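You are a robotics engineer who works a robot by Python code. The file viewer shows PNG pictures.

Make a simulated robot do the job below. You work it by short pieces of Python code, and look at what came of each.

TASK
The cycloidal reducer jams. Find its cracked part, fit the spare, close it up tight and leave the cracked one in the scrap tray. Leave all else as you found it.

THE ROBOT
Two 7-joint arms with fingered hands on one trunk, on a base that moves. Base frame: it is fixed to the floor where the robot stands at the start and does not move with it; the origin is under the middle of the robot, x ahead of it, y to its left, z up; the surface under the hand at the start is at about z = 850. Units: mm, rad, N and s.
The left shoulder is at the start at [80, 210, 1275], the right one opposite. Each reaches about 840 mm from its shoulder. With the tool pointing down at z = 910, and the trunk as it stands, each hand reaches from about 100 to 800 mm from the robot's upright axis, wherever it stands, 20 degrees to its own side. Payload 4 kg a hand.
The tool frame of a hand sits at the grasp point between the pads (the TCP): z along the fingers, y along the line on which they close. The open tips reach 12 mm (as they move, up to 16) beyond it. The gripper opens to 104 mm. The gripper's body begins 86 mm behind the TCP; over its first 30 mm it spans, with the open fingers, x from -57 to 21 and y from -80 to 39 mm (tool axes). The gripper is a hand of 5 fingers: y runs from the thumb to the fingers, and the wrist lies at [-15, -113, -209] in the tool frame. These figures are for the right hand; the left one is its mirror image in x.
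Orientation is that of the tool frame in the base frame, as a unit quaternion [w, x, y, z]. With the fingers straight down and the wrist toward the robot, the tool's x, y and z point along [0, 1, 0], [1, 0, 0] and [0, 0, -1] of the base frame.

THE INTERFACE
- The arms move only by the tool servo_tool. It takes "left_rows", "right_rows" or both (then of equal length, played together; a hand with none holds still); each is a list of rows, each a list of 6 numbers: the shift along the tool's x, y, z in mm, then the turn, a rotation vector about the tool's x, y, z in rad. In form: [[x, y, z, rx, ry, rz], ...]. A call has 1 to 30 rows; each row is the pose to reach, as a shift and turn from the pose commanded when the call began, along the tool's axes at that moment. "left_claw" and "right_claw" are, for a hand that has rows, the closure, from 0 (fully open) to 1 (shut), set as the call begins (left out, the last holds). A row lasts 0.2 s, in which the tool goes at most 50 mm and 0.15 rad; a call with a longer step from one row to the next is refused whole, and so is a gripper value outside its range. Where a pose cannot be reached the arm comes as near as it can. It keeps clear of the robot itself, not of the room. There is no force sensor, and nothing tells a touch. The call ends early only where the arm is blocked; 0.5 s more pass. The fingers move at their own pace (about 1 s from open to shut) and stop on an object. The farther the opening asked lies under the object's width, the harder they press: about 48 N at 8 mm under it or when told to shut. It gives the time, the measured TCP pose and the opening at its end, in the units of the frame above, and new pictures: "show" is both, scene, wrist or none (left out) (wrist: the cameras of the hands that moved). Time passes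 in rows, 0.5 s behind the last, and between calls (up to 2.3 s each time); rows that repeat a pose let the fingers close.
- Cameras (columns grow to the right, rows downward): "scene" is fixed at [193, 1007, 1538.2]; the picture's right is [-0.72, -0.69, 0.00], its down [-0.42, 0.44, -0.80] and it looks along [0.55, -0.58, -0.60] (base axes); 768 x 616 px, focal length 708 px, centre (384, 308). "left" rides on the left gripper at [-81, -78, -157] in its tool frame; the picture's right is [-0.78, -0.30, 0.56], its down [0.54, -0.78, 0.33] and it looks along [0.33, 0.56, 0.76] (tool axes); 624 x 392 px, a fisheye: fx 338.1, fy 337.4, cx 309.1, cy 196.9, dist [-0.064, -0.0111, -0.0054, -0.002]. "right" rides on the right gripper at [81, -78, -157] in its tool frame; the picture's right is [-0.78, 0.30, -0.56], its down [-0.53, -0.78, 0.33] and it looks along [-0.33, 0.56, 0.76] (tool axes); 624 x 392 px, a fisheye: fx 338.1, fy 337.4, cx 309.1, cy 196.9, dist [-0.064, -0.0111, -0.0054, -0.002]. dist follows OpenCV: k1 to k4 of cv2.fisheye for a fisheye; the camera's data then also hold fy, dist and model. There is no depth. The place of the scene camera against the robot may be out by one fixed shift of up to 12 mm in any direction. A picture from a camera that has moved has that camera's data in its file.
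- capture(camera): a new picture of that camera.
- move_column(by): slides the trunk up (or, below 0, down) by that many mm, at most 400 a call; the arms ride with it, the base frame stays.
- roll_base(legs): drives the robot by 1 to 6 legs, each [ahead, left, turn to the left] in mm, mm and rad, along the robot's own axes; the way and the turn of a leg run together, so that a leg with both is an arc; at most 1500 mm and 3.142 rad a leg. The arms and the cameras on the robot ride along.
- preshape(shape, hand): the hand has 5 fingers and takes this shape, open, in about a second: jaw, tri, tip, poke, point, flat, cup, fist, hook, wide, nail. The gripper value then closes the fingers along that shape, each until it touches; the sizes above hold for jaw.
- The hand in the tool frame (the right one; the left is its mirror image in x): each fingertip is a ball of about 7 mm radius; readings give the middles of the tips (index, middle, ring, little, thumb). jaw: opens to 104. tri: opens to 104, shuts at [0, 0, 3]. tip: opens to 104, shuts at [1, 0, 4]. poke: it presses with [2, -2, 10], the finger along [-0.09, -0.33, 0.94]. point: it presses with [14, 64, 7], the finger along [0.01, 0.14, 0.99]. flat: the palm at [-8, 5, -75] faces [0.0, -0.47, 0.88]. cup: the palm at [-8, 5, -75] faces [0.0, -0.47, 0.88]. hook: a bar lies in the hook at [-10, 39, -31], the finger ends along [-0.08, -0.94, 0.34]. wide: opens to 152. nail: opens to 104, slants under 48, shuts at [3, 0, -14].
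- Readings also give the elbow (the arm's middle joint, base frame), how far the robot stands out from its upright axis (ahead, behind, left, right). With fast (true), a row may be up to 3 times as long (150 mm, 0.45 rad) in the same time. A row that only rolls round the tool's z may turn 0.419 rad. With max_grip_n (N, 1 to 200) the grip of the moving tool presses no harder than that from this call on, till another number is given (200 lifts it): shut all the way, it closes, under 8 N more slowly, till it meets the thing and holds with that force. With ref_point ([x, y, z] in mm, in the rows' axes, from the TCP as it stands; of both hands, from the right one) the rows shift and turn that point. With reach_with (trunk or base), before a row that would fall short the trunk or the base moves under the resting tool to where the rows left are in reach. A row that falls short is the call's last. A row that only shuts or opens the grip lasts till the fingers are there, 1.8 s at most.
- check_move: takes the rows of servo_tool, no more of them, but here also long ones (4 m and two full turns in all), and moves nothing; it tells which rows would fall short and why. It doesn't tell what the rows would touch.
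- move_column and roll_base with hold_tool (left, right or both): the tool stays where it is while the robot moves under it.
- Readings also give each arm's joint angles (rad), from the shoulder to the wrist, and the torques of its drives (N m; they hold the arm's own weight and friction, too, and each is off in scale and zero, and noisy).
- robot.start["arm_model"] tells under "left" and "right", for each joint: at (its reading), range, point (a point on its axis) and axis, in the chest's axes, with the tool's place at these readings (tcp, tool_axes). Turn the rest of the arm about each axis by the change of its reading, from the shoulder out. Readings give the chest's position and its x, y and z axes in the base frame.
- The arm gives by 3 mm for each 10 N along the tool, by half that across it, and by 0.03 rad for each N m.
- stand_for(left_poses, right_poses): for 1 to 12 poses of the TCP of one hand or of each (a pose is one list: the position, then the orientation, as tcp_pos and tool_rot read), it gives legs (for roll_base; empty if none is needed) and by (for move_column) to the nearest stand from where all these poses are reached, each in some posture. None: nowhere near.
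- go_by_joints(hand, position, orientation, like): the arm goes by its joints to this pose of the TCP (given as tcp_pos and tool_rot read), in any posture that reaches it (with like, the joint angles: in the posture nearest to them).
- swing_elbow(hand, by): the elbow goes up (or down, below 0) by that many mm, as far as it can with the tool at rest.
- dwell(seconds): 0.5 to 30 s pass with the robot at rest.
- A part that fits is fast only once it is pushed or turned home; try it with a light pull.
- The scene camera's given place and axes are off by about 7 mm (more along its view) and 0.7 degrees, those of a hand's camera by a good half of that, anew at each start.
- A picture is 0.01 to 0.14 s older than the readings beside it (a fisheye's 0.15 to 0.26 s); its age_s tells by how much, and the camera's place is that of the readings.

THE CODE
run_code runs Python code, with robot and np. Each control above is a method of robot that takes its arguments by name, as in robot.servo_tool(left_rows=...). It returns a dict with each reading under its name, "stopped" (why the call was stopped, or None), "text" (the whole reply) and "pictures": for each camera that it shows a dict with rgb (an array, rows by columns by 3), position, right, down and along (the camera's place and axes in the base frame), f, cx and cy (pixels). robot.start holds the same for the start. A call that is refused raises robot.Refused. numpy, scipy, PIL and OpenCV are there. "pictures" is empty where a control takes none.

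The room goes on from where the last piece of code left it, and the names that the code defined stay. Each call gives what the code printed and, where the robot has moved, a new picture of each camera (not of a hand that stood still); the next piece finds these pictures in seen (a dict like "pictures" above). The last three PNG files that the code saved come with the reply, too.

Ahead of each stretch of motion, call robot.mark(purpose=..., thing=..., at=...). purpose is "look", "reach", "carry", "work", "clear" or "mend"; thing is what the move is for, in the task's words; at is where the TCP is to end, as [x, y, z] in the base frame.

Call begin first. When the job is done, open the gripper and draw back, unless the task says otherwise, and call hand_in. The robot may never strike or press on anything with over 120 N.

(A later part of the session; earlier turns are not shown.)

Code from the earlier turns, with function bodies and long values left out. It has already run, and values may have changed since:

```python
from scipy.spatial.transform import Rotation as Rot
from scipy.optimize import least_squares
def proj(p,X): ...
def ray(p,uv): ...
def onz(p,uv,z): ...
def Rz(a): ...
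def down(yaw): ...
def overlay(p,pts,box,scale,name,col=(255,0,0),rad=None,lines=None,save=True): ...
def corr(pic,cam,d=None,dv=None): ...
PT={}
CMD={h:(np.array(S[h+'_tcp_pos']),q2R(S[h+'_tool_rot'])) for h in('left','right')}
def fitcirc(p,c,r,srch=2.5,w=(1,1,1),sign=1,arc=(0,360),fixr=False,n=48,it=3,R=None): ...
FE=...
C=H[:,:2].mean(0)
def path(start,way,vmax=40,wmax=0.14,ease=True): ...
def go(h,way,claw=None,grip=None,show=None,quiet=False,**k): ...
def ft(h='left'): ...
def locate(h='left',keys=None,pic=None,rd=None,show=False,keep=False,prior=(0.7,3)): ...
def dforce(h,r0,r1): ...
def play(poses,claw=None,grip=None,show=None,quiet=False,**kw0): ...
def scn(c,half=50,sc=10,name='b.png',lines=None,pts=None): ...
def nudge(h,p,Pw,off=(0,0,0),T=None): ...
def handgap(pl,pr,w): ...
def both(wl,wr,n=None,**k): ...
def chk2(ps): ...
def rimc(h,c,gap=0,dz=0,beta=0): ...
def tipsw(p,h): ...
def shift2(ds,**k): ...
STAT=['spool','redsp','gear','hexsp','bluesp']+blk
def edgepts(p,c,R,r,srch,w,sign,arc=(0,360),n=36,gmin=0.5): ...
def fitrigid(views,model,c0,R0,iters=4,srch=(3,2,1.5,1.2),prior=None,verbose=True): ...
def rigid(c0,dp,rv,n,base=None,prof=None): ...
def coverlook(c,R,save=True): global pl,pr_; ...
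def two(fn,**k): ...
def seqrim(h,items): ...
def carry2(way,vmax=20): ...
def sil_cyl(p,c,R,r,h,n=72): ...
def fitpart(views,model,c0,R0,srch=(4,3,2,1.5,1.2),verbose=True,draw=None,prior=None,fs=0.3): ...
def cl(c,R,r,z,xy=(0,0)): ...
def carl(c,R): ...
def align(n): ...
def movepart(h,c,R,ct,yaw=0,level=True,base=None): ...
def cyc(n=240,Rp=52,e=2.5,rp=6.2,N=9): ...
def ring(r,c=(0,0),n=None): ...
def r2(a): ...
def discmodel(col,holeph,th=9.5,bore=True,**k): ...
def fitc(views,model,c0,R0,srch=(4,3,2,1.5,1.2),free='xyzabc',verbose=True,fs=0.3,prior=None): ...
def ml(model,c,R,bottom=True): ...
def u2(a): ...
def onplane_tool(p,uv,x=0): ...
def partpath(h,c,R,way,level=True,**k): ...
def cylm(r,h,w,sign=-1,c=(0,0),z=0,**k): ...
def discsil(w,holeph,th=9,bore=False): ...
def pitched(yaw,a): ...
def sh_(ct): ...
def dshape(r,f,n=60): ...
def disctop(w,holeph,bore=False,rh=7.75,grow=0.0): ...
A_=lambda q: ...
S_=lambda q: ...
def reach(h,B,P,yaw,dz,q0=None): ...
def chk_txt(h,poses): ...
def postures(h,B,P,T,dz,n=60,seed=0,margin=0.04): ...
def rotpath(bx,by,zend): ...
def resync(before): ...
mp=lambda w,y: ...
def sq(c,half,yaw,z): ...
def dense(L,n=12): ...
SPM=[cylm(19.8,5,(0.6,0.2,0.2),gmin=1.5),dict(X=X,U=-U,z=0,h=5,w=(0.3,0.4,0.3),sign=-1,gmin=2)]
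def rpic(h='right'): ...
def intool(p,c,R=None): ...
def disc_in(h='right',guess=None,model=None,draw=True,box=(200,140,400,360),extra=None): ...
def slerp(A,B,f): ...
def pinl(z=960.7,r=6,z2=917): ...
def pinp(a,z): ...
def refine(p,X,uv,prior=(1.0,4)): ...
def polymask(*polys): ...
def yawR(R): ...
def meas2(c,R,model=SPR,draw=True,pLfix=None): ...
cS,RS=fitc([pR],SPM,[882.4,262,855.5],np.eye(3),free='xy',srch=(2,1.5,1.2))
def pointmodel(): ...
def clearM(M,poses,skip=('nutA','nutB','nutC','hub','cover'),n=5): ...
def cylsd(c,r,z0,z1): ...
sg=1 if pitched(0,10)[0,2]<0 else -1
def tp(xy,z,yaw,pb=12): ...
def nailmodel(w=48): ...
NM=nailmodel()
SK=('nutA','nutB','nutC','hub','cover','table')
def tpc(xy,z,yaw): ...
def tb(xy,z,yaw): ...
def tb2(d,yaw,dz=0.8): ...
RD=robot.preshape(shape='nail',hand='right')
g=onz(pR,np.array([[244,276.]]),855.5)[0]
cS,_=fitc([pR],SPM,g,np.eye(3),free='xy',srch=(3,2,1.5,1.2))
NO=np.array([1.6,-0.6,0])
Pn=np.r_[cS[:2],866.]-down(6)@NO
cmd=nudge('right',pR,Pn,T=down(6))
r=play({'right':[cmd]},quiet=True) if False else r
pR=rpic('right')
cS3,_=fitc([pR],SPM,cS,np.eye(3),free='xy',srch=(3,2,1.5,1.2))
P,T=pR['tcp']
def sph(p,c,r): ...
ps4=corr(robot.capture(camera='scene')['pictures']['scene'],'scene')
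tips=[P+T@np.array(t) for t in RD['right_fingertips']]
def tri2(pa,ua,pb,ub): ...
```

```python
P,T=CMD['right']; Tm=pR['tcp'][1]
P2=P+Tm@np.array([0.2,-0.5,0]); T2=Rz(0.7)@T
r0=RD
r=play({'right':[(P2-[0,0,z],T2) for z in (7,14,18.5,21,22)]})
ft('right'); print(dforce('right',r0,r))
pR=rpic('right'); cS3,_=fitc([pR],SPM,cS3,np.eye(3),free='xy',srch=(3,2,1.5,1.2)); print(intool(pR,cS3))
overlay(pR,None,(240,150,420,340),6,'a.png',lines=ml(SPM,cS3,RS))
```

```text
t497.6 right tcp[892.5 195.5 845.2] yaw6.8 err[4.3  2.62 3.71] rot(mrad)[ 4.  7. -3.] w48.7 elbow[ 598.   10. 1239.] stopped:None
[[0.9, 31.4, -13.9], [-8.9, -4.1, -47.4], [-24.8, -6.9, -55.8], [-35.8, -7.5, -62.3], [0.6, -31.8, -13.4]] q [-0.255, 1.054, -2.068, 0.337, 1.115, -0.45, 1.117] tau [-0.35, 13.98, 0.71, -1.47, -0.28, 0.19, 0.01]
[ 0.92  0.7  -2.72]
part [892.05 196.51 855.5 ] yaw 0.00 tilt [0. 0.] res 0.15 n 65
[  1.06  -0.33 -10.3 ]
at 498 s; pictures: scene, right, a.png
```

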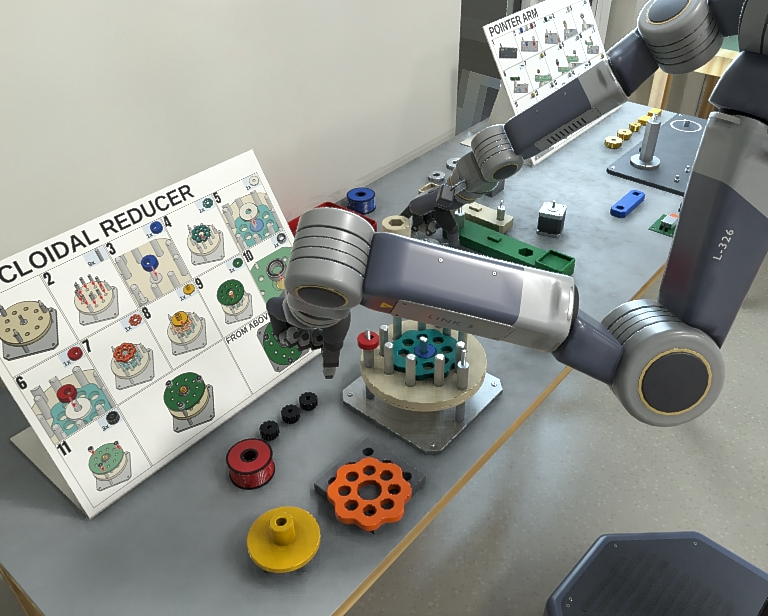

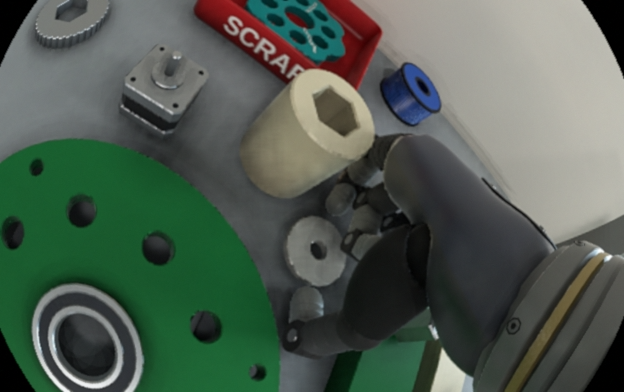

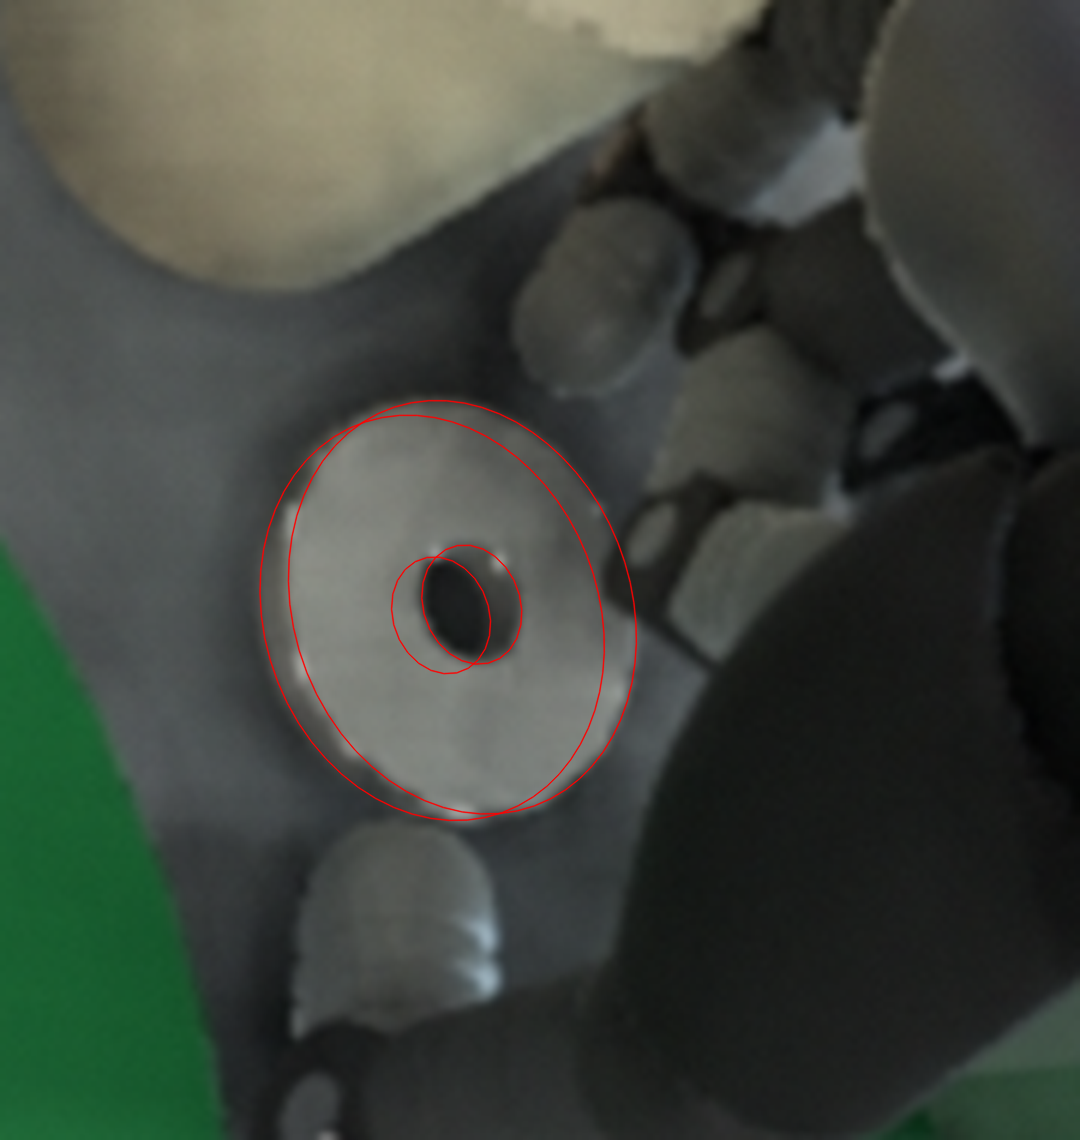

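```python
P,T=CMD['right']
r=play({'right':[(P-[0,0,1.2],T)]*7},claw=1,grip=5)
ft('right'); print(dforce('right',r0,r))
pR=rpic('right'); cS4,RS4=fitc([pR],SPM,cS3,np.eye(3),srch=(3,2,1.5,1.2)); print(intool(pR,cS4))
overlay(pR,None,(260,180,380,320),8,'a.png',lines=ml(SPM,cS4,RS4))
```

```text
t501.7 right tcp[892.2 196.5 842.6] yaw6.8 err[4.   3.62 2.31] rot(mrad)[ 2.  5. -3.] w34.4 elbow[ 596.   16. 1237.] stopped:None
[[1.5, 23.8, -13.6], [-8.5, -4.3, -53.7], [-24.7, -6.7, -62.2], [-36.6, -8.3, -66.7], [1.1, -25.7, -14.9]] q [-0.267, 1.045, -2.056, 0.309, 1.127, -0.443, 1.096] tau [0.18, 12.61, -0.06, -0.99, -0.07, 0.13, -0.04]
[ 1.51  0.96 -6.05]
part [911.09 181.38 821.97] yaw 38.60 tilt [-4.5  6.6] res 0.15 n 39
[-17.22  16.93  20.68]
at 502 s; pictures: scene, right, a.png
```

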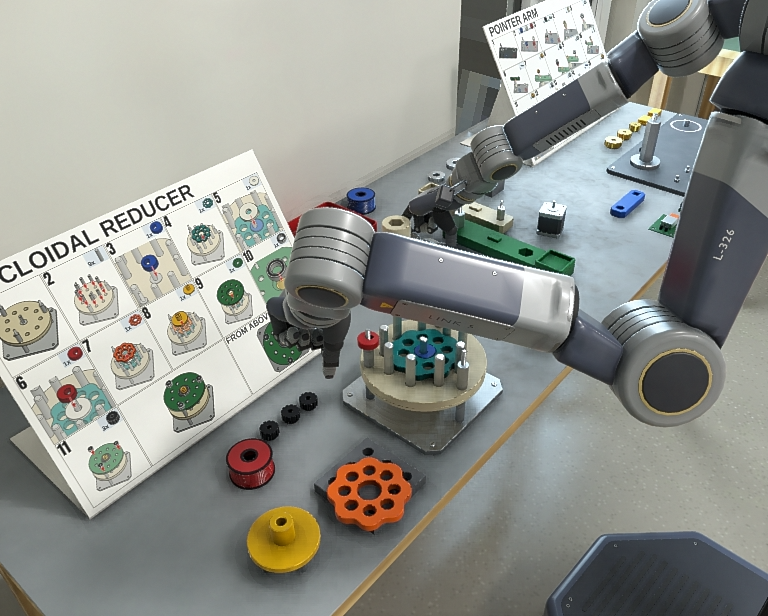

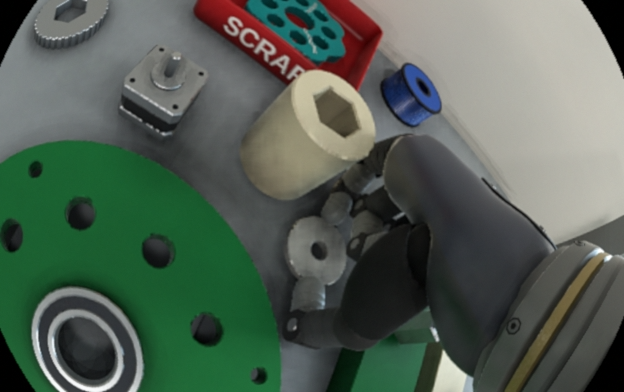

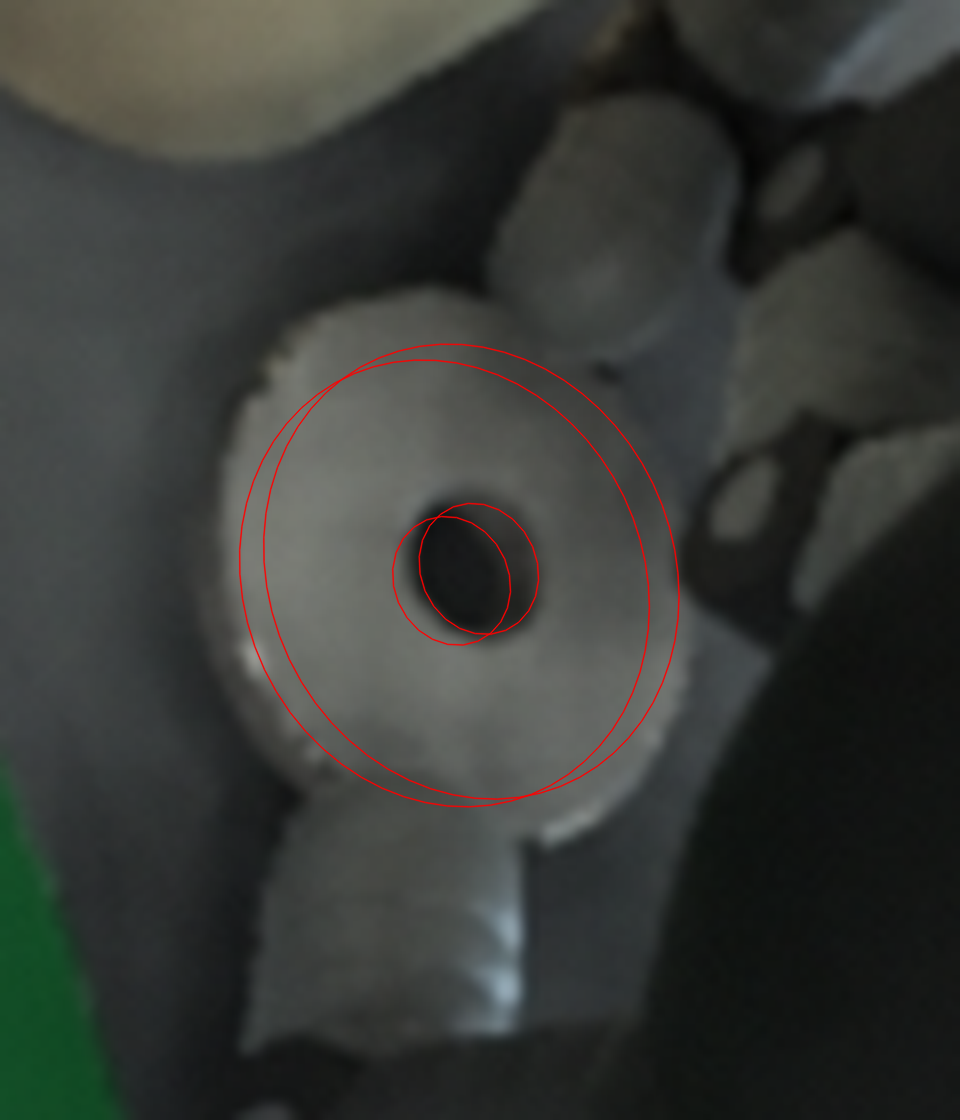

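```python
robot.mark(purpose='carry',thing='spacer',at=[648.0,484.0,940.0])
P,T=CMD['right']
r=play({'right':[(P+[0,0,z],T) for z in (3,9,17,25,33,41,49,57,62)]})
ft('right')
pR=rpic('right'); P,T=pR['tcp']
overlay(pR,None,(260,180,380,320),8,'a.png')
scn(P+[0,0,10],half=35,sc=14,name='b.png')
```

```text
t504.7 right tcp[891.3 196.2 904.5] yaw6.8 err[3.1  3.32 2.21] rot(mrad)[ 4.  7. -3.] w33.1 elbow[ 625.  -24. 1290.] stopped:None
[[2.9, 23.8, -13.4], [-9.0, -3.1, -56.8], [-25.2, -5.9, -64.8], [-37.0, -6.1, -68.8], [1.1, -25.7, -14.9]] q [-0.112, 1.234, -2.135, 0.674, 1.018, -0.579, 1.285] tau [-0.45, 14.93, 1.49, -1.62, -0.32, 0.22, 0.01]
at 505 s; pictures: scene, right, a.png, b.png
```

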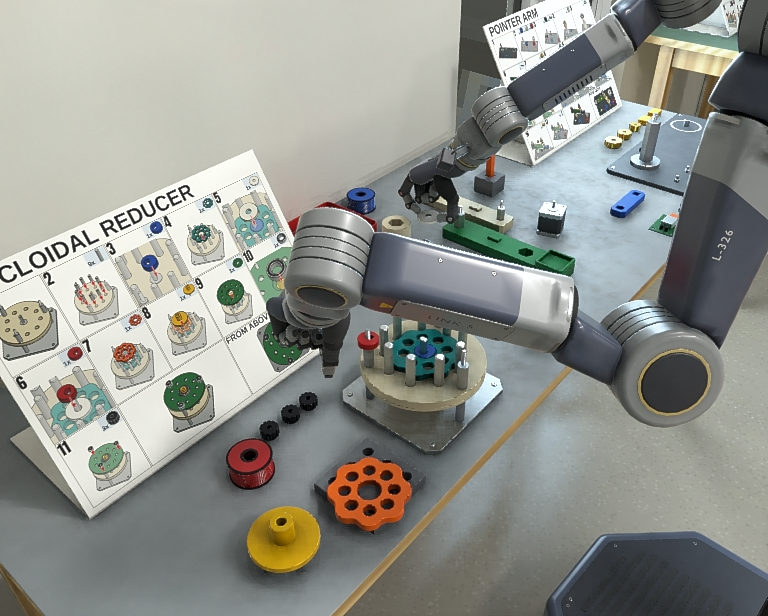

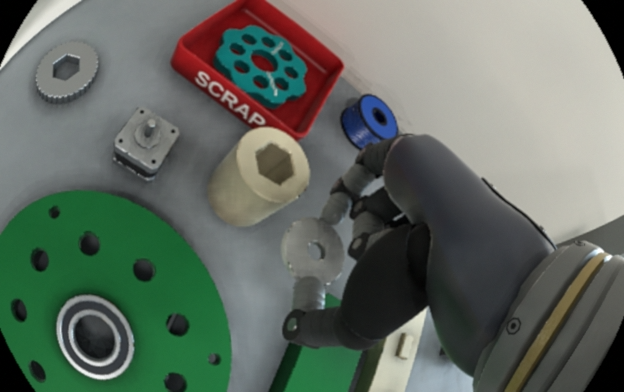

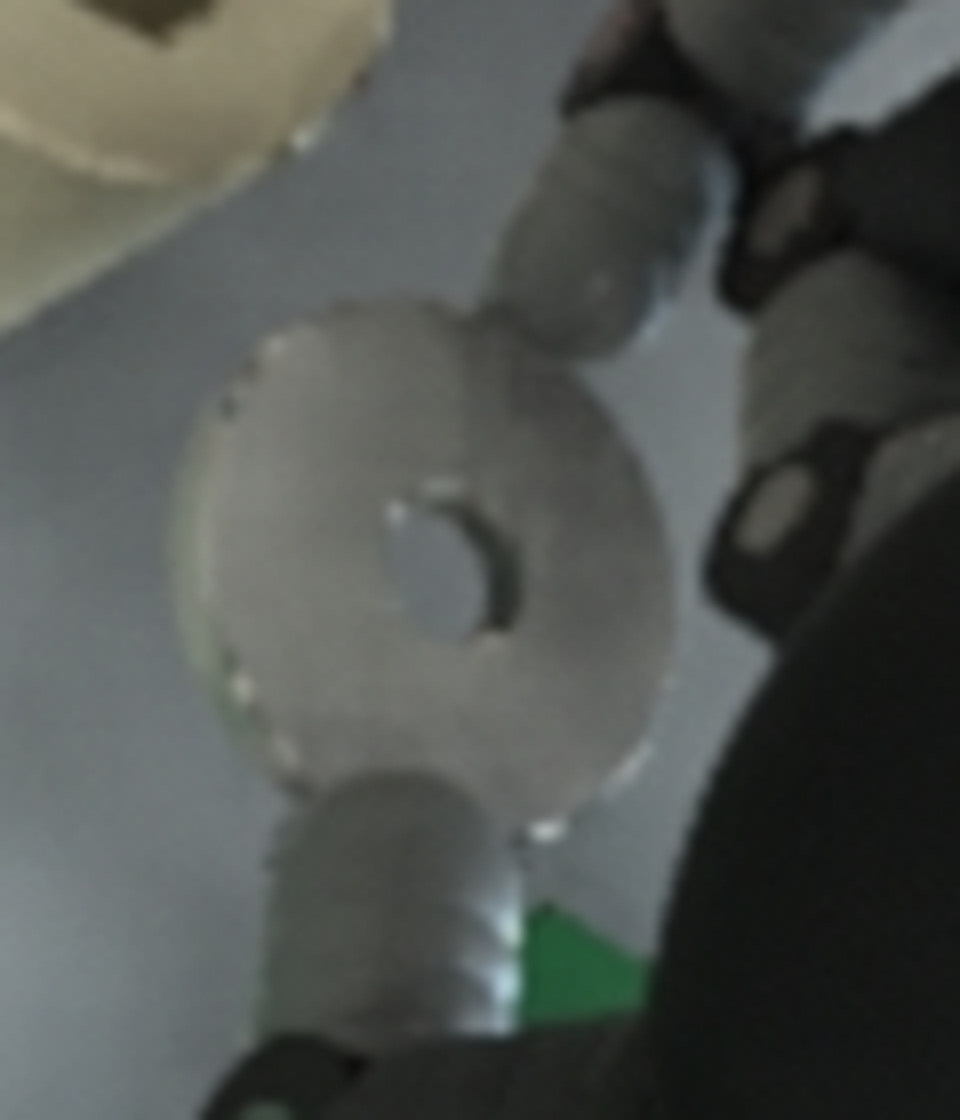

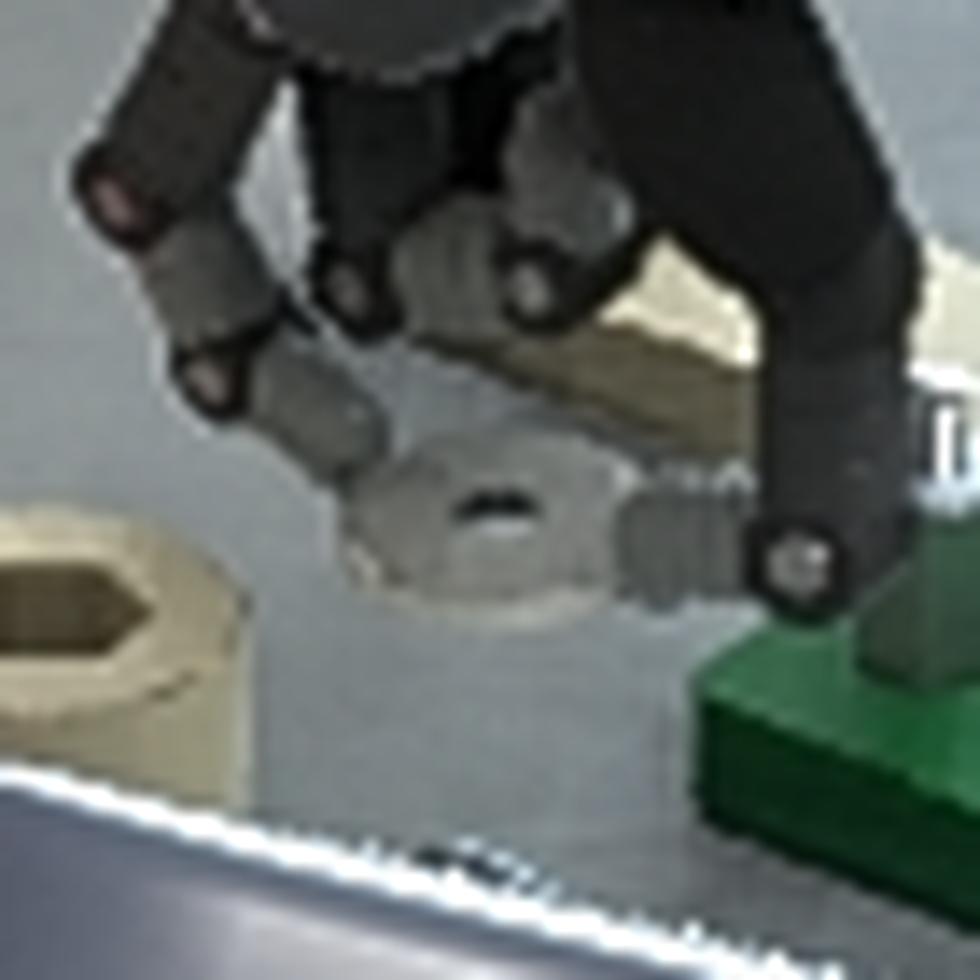

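```python
def fitpts(items,c0,R0,prior=None):
    # items: (pic, uv, radius, z)
    def res(x):
        c=c0+x[:3]; R=Rot.from_rotvec([x[3]/40,x[4]/40,0]).as_matrix()@R0; out=[]
        for p,uv,r,z in items:
            o=R.T@(np.array(p['position'])-c); d=ray(p,np.array(uv,float))@R; t=(z-o[2])/d[:,2]
            out.append((np.linalg.norm((o+d*t[:,None])[:,:2],axis=1)-r)*(1 if p.get('model')=='fisheye' else 0.5))
        out.append(x*0.02)
        if prior: out.append(prior(c,R))
        return np.concatenate(out)
    so=least_squares(res,np.zeros(5),loss='cauchy',f_scale=0.3); x=so.x
    c=c0+x[:3]; R=Rot.from_rotvec([x[3]/40,x[4]/40,0]).as_matrix()@R0
    print('part',c.round(2),'tilt',np.degrees(R[:2,2]).round(1),'res',np.median(np.abs(so.fun)).round(2)); return c,R
def px(box,sc,pts): return [(box[0]+u/sc,box[1]+v/sc) for u,v in pts]
P,T=pR['tcp']
rim=px((260,180),8,[(208,560),(228,410),(272,345),(400,298),(600,410),(660,520),(675,640),(632,775),(545,834),(288,752),(238,685)])
bore=px((260,180),8,[(385,540),(393,510),(440,487),(500,520),(523,585),(490,640),(455,645),(400,600)])
cS5,RS5=fitpts([(pR,rim,19.8,0),(pR,bore,5.7,0)],P+T@[2,0,-12],np.eye(3),prior=lambda c,R:[0.3*((T.T@(c-P))[2]+12)])
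SPI=intool(pR,cS5,RS5); print(SPI[0].round(2),SPI[1][:,2].round(3))
overlay(pR,None,(260,180,380,320),8,'a.png',lines=ml(SPM,cS5,RS5))
scn(P+[0,0,10],half=35,sc=14,name='b.png',lines=ml(SPM,cS5,RS5))
```

```text
part [889.13 198.93 916.21] tilt [3.2 1.6] res 0.09
[  2.97  -1.83 -11.71] [ 0.02  0.06 -1.  ]
at 505 s; pictures: a.png, b.png
```

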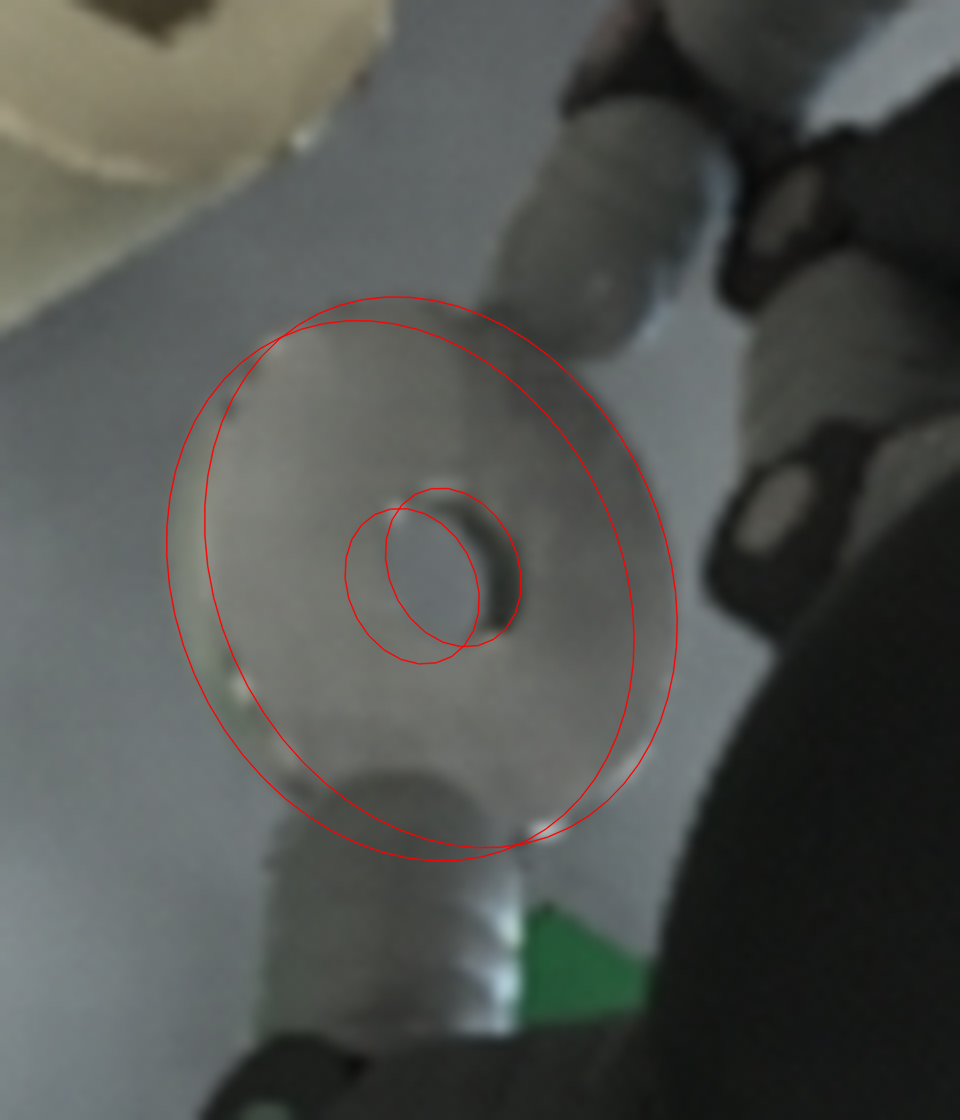

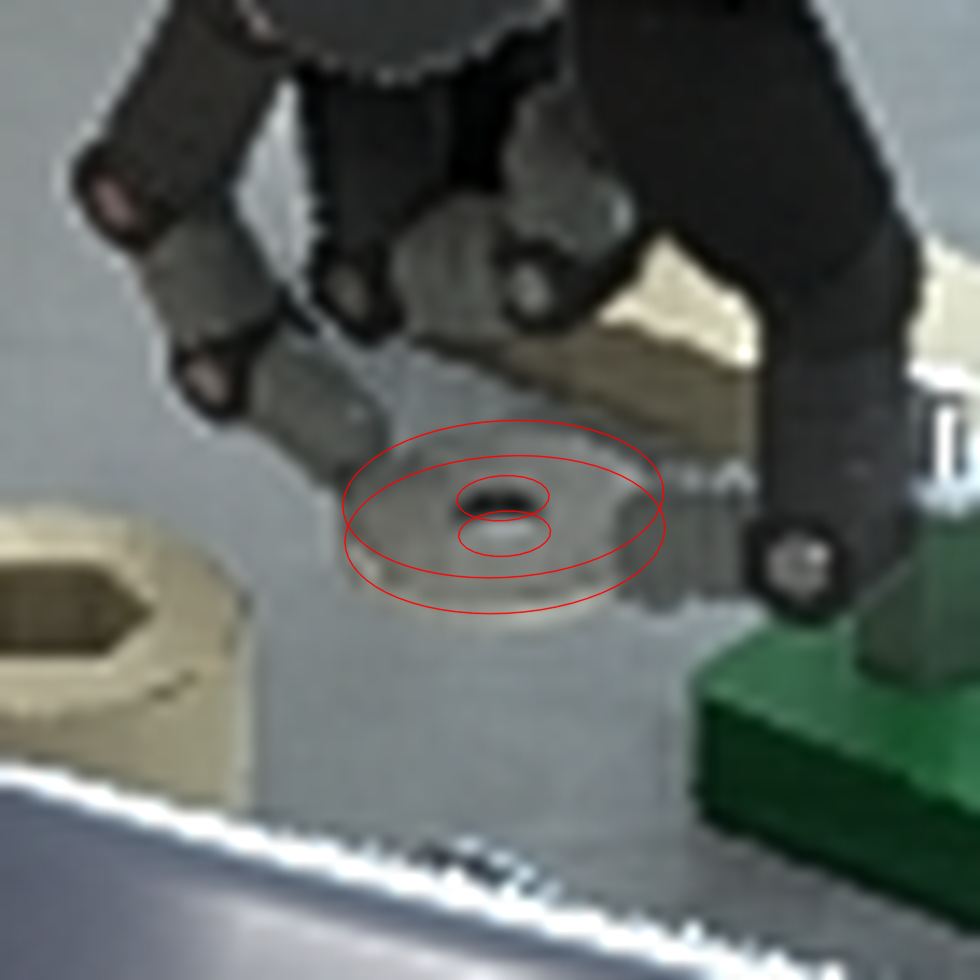

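```python
SPO=np.array([2.7,-1.3,-11.0])
Tt=pitched(70,-sg*6); print(Tt[:,2])
e2=np.array([3.0,3.3,3.4])
Pt=np.r_[C[:2],963.]-Tt@SPO-e2
T0=CMD['right'][1]
way=[(np.array([880,200,935.]),slerp(T0,Tt,0.05)),(np.array([790,290,975.]),slerp(T0,Tt,0.45)),(np.array([675,440,982.]),slerp(T0,Tt,0.95)),(Pt+[2,-4,24],Tt),(Pt,Tt)]
ps_=path(CMD['right'],way,vmax=24,wmax=0.08)
NM2=nailmodel(35)
print(len(ps_),clearM(NM2,[(P+e2,T) for P,T in ps_],SK)); print(chk_txt('right',ps_+[(Pt-[0,0,18],Tt)]))
r=play({'right':ps_+[ps_[-1]]})
ft('right')
pL=locate('left',keys=STAT,show=True); pR=locate('right',keys=STAT,show=True)
P,T=pR['tcp']; cg,Rg=P+T@SPO,T@SPI[1]
shaft=[cl(np.r_[C[:2],948],np.eye(3),5,0)]
overlay(pR,None,(230,170,380,360),6,'a.png',lines=ml(SPM,cg,Rg)+shaft)
overlay(pL,None,(410,20,550,160),8,'b.png',lines=ml(SPM,cg,Rg)+shaft)
```

```text
[ 0.04  0.1  -0.99]
19 [('pins', (6.4, [0.0, -48.0, -27.0])), ('postA', (13.8, [1.0, -25.0, -13.0])), ('postB', (21.5, [2.0, 44.0, -25.0])), ('hexsp', (22.4, [2.0, 24.0, -13.0])), ('cream', (36.0, [1.0, -25.0, -13.0]))]
every row is in reach
t509.7 right tcp[651.1 485.9 951.4] yaw69.7 err[2.51 3.41 2.6 ] rot(mrad)[ 6.  4. -5.] w32.9 elbow[ 594.   98. 1310.] stopped:None
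[[1.8, 23.2, -13.4], [-9.0, -3.1, -56.8], [-25.2, -5.9, -64.8], [-37.0, -6.1, -68.8], [0.8, -25.6, -13.7]] q [-0.55, 1.311, -2.103, 0.829, 1.278, -0.286, 0.586] tau [-0.28, 14.44, 3.3, -0.78, -0.11, 0.73, -0.05]
loc 6 feat, res 0.25 dv [-0.7 -0.9  0.2 -1.7 -3.3 -0. ] tcp [658.84 636.47 997.87] yaw -26.0 z [-0.02  0.01 -1.  ]
loc 8 feat, res 0.33 dv [-0.5  0.7 -0.2 -1.7 -0.8  1.1] tcp [651.84 486.39 951.7 ] yaw 69.6 z [ 0.03  0.1  -0.99]
at 511 s; pictures: scene, right, a.png, b.png
```

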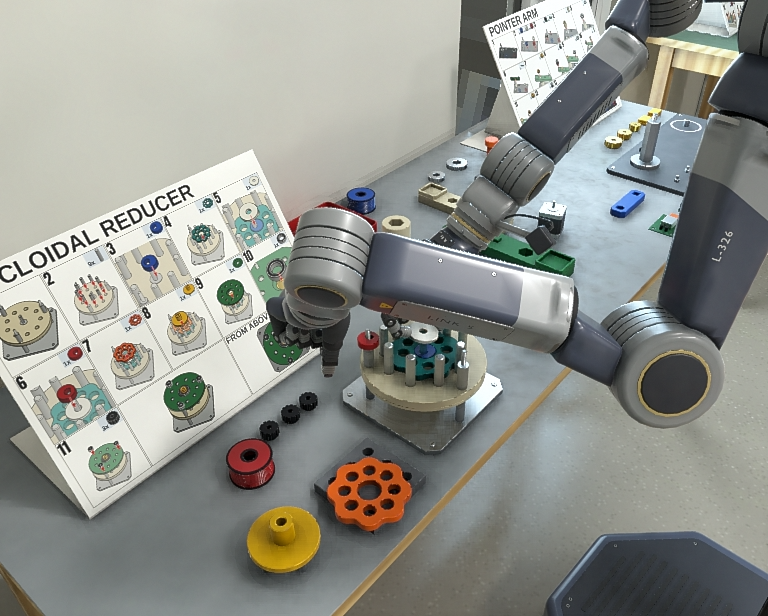

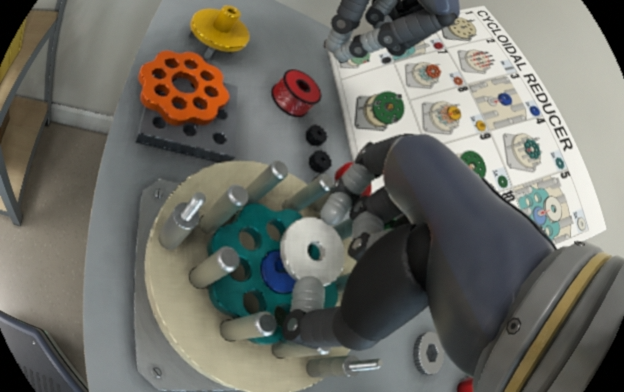

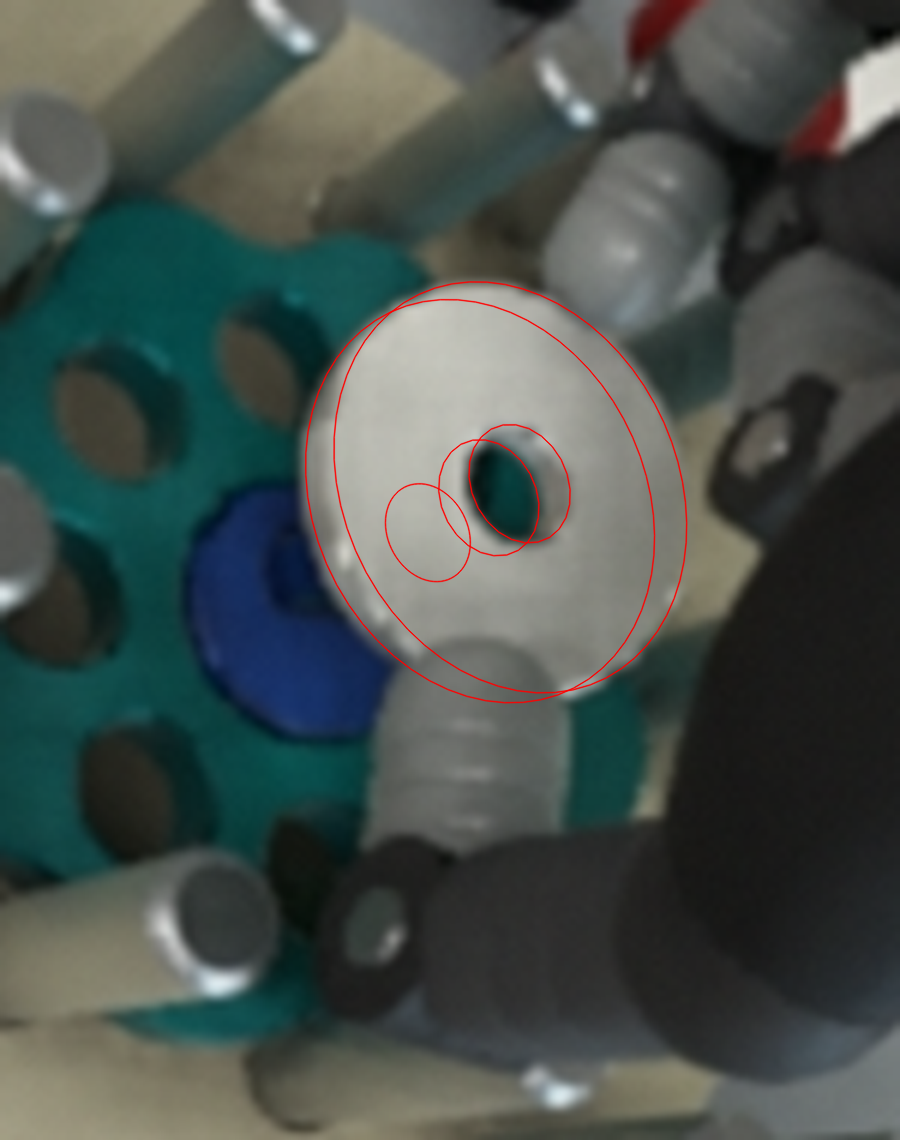

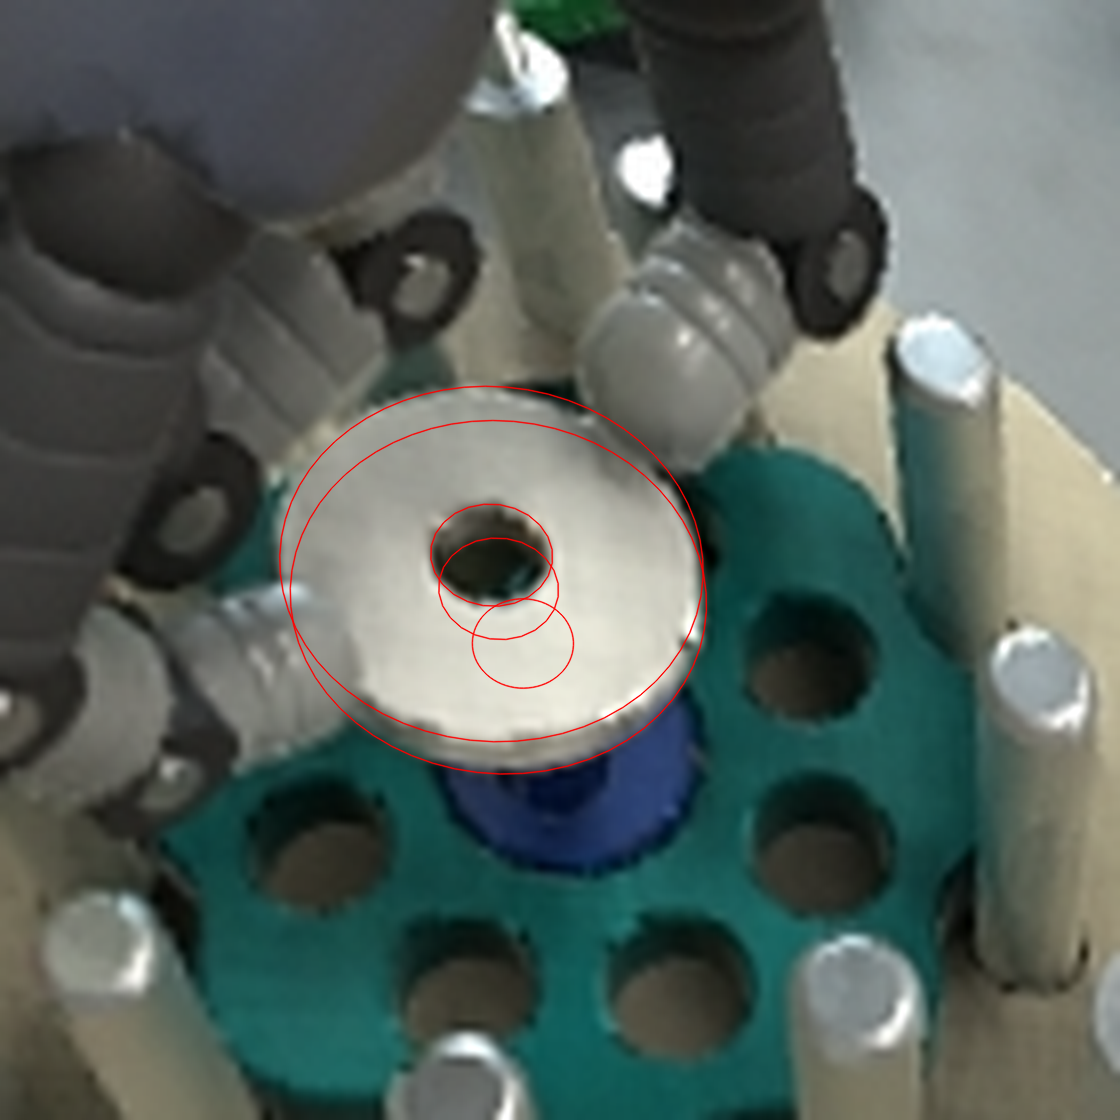

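```python
def spmask(p,tipsW,r=9.5):
    uv=proj(p,np.array(tipsW)); rr=[r*p['f']/np.linalg.norm(t-np.array(p['position'])) for t in tipsW]
    return lambda u: any(np.hypot(*(u-a))<b for a,b in zip(uv,rr))
def spfit(pL,pR,cg,Rg):
    P,T=pR['tcp']; tips=[P+T@np.array(RD['right_fingertips'][i]) for i in(0,4)]
    pR['mask']=spmask(pR,tips); pL['mask']=spmask(pL,tips)
    return fitc([pR,pL],SPM,cg,Rg,srch=(2,1.5,1.2,1.0),free='xyzab')
cS6,RS6=spfit(pL,pR,cg,Rg); print(intool(pR,cS6).round(2))
X,e=tri2(pR,(230+372/6,170+930/6),pL,(410+848/8,20+262/8)); print('IP face',X.round(1),round(e,1),intool(pR,X).round(1))
def rel(X): d=X[:2]-C[:2]; return round(np.hypot(*d),1),round(np.degrees(np.arctan2(d[1],d[0])),1),round(X[2],1)
print(rel(X))
q=dict(pL); q['tcp']=pR['tcp']
for nm,uv in [('DIP',(168,785)),('PIP',(10,718))]:
    o=onplane_tool(q,np.array([[410+uv[0]/8,20+uv[1]/8]]),x=10)[0]; print(nm,o.round(1),rel(P+T@(o-[7.5,0,0])))
tips=[P+T@np.array(RD['right_fingertips'][i]) for i in(0,4)]; print([rel(t) for t in tips])
u_=u2(-106.14)[:2]; print('IP face lateral from gap centre',np.cross(u_,X[:2]-C[:2]))
overlay(pL,None,(390,20,550,160),8,'b.png',lines=ml(SPM,cS6,RS6)+pinl(z2=0))
```

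```text
part [648.94 484.64 961.91] yaw 62.86 tilt [-4.57 -5.66] res 0.10 n 127
[  2.16  -1.5  -10.43]
IP face [627.2 441.7 968. ] 0.7 [  7.7 -48.4 -21.7]
(np.float64(47.6), np.float64(-116.2), np.float64(968.0))
DIP [ 10.   40.2 -21.8] (np.float64(40.7), np.float64(69.2), np.float64(977.8))
PIP [ 10.   50.9 -40.4] (np.float64(49.3), np.float64(69.1), np.float64(997.4))
[(np.float64(24.7), np.float64(67.3), np.float64(967.6)), (np.float64(23.9), np.float64(-105.6), np.float64(962.5))]
IP face lateral from gap centre -8.337516908792887
at 511 s; pictures: b.png
```

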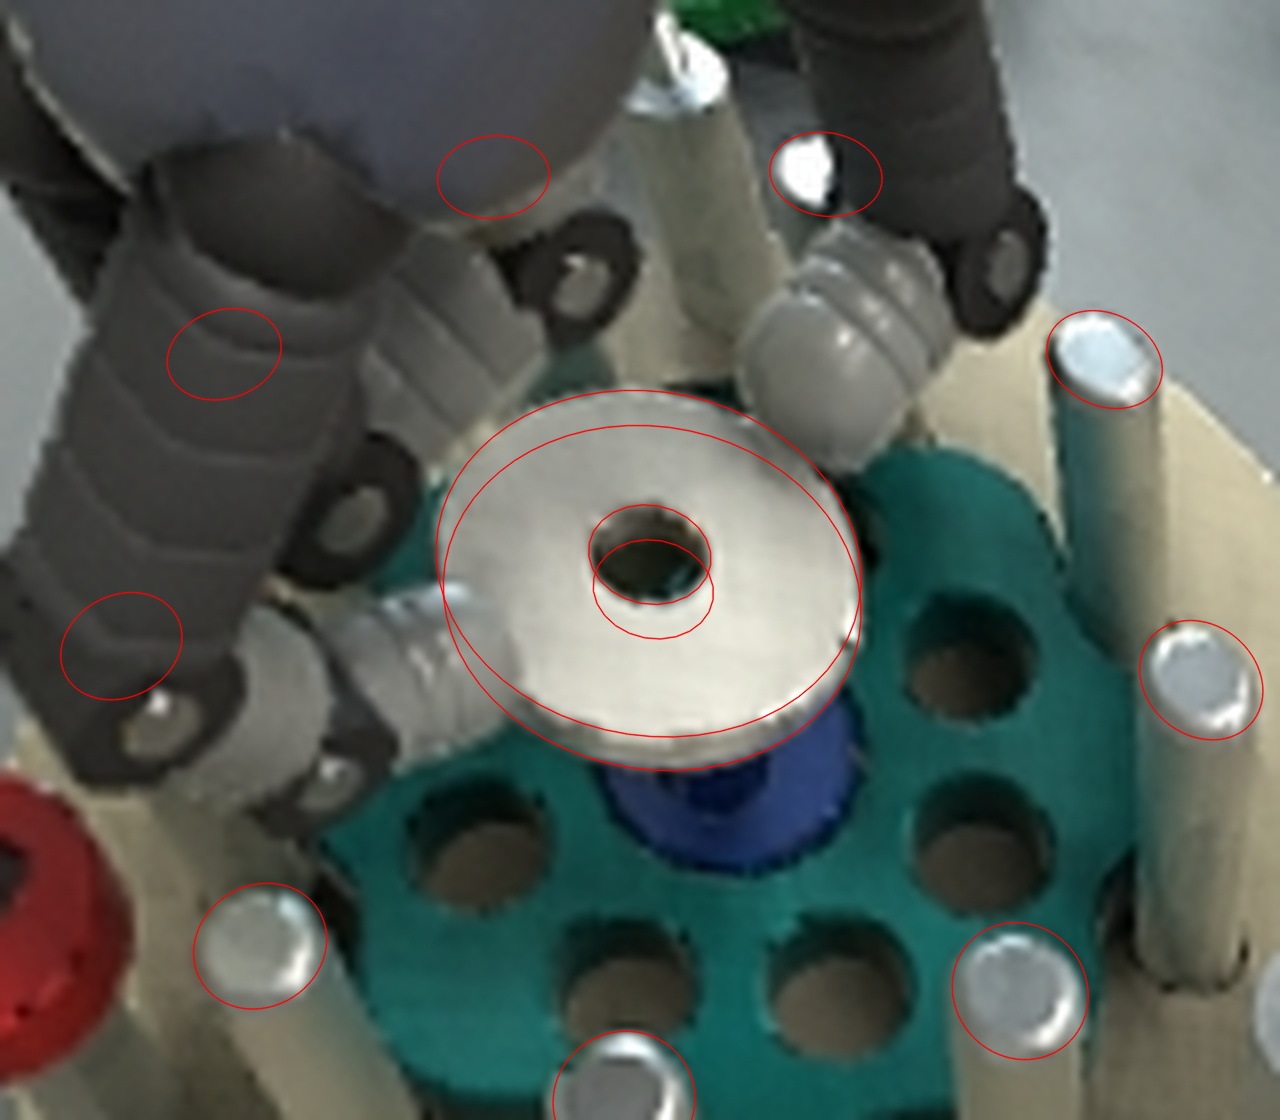

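```python
tgt=np.r_[C[:2]+[-0.25,-0.3],954.8]
P,T=CMD['right']; d=tgt-cS6
r=play({'right':[(P+d*[1,1,0.5],T),(P+d,T),(P+d,T)]})
ft('right')
pL=locate('left',keys=STAT,show=True); pR=locate('right',keys=STAT,show=True)
cS7,RS7=spfit(pL,pR,tgt,RS6); print(intool(pR,cS7).round(2))
overlay(pR,None,(230,170,380,360),6,'a.png',lines=ml(SPM,cS7,RS7)+shaft)
overlay(pL,None,(390,20,550,160),8,'b.png',lines=ml(SPM,cS7,RS7)+shaft)
```

```text
t513.8 right tcp[650.6 484.5 946.8] yaw70.0 err[2.99 2.52 5.11] rot(mrad)[6. 5. 1.] w32.9 elbow[ 595.  101. 1304.] stopped:None
[[1.8, 23.2, -13.4], [-9.0, -3.1, -56.8], [-25.2, -5.9, -64.8], [-37.0, -6.1, -68.8], [0.5, -26.3, -14.0]] q [-0.553, 1.293, -2.101, 0.81, 1.304, -0.274, 0.545] tau [0.27, 15.02, 2.29, -0.68, -0.09, 0.64, -0.02]
loc 7 feat, res 0.24 dv [-0.4 -0.8 -0.  -1.4 -4.1  0.9] tcp [658.97 636.81 997.93] yaw -26.0 z [-0.02  0.01 -1.  ]
loc 5 feat, res 0.13 dv [-0.4  0.2  1.8 -0.2  0.8 -1.3] tcp [651.15 484.75 945.06] yaw 70.1 z [ 0.03  0.1  -0.99]
part [648.37 483.93 954.74] yaw 62.89 tilt [-4.46 -4.88] res 0.10 n 135
[ 2.41 -0.66 -9.79]
at 515 s; pictures: scene, right, a.png, b.png
```

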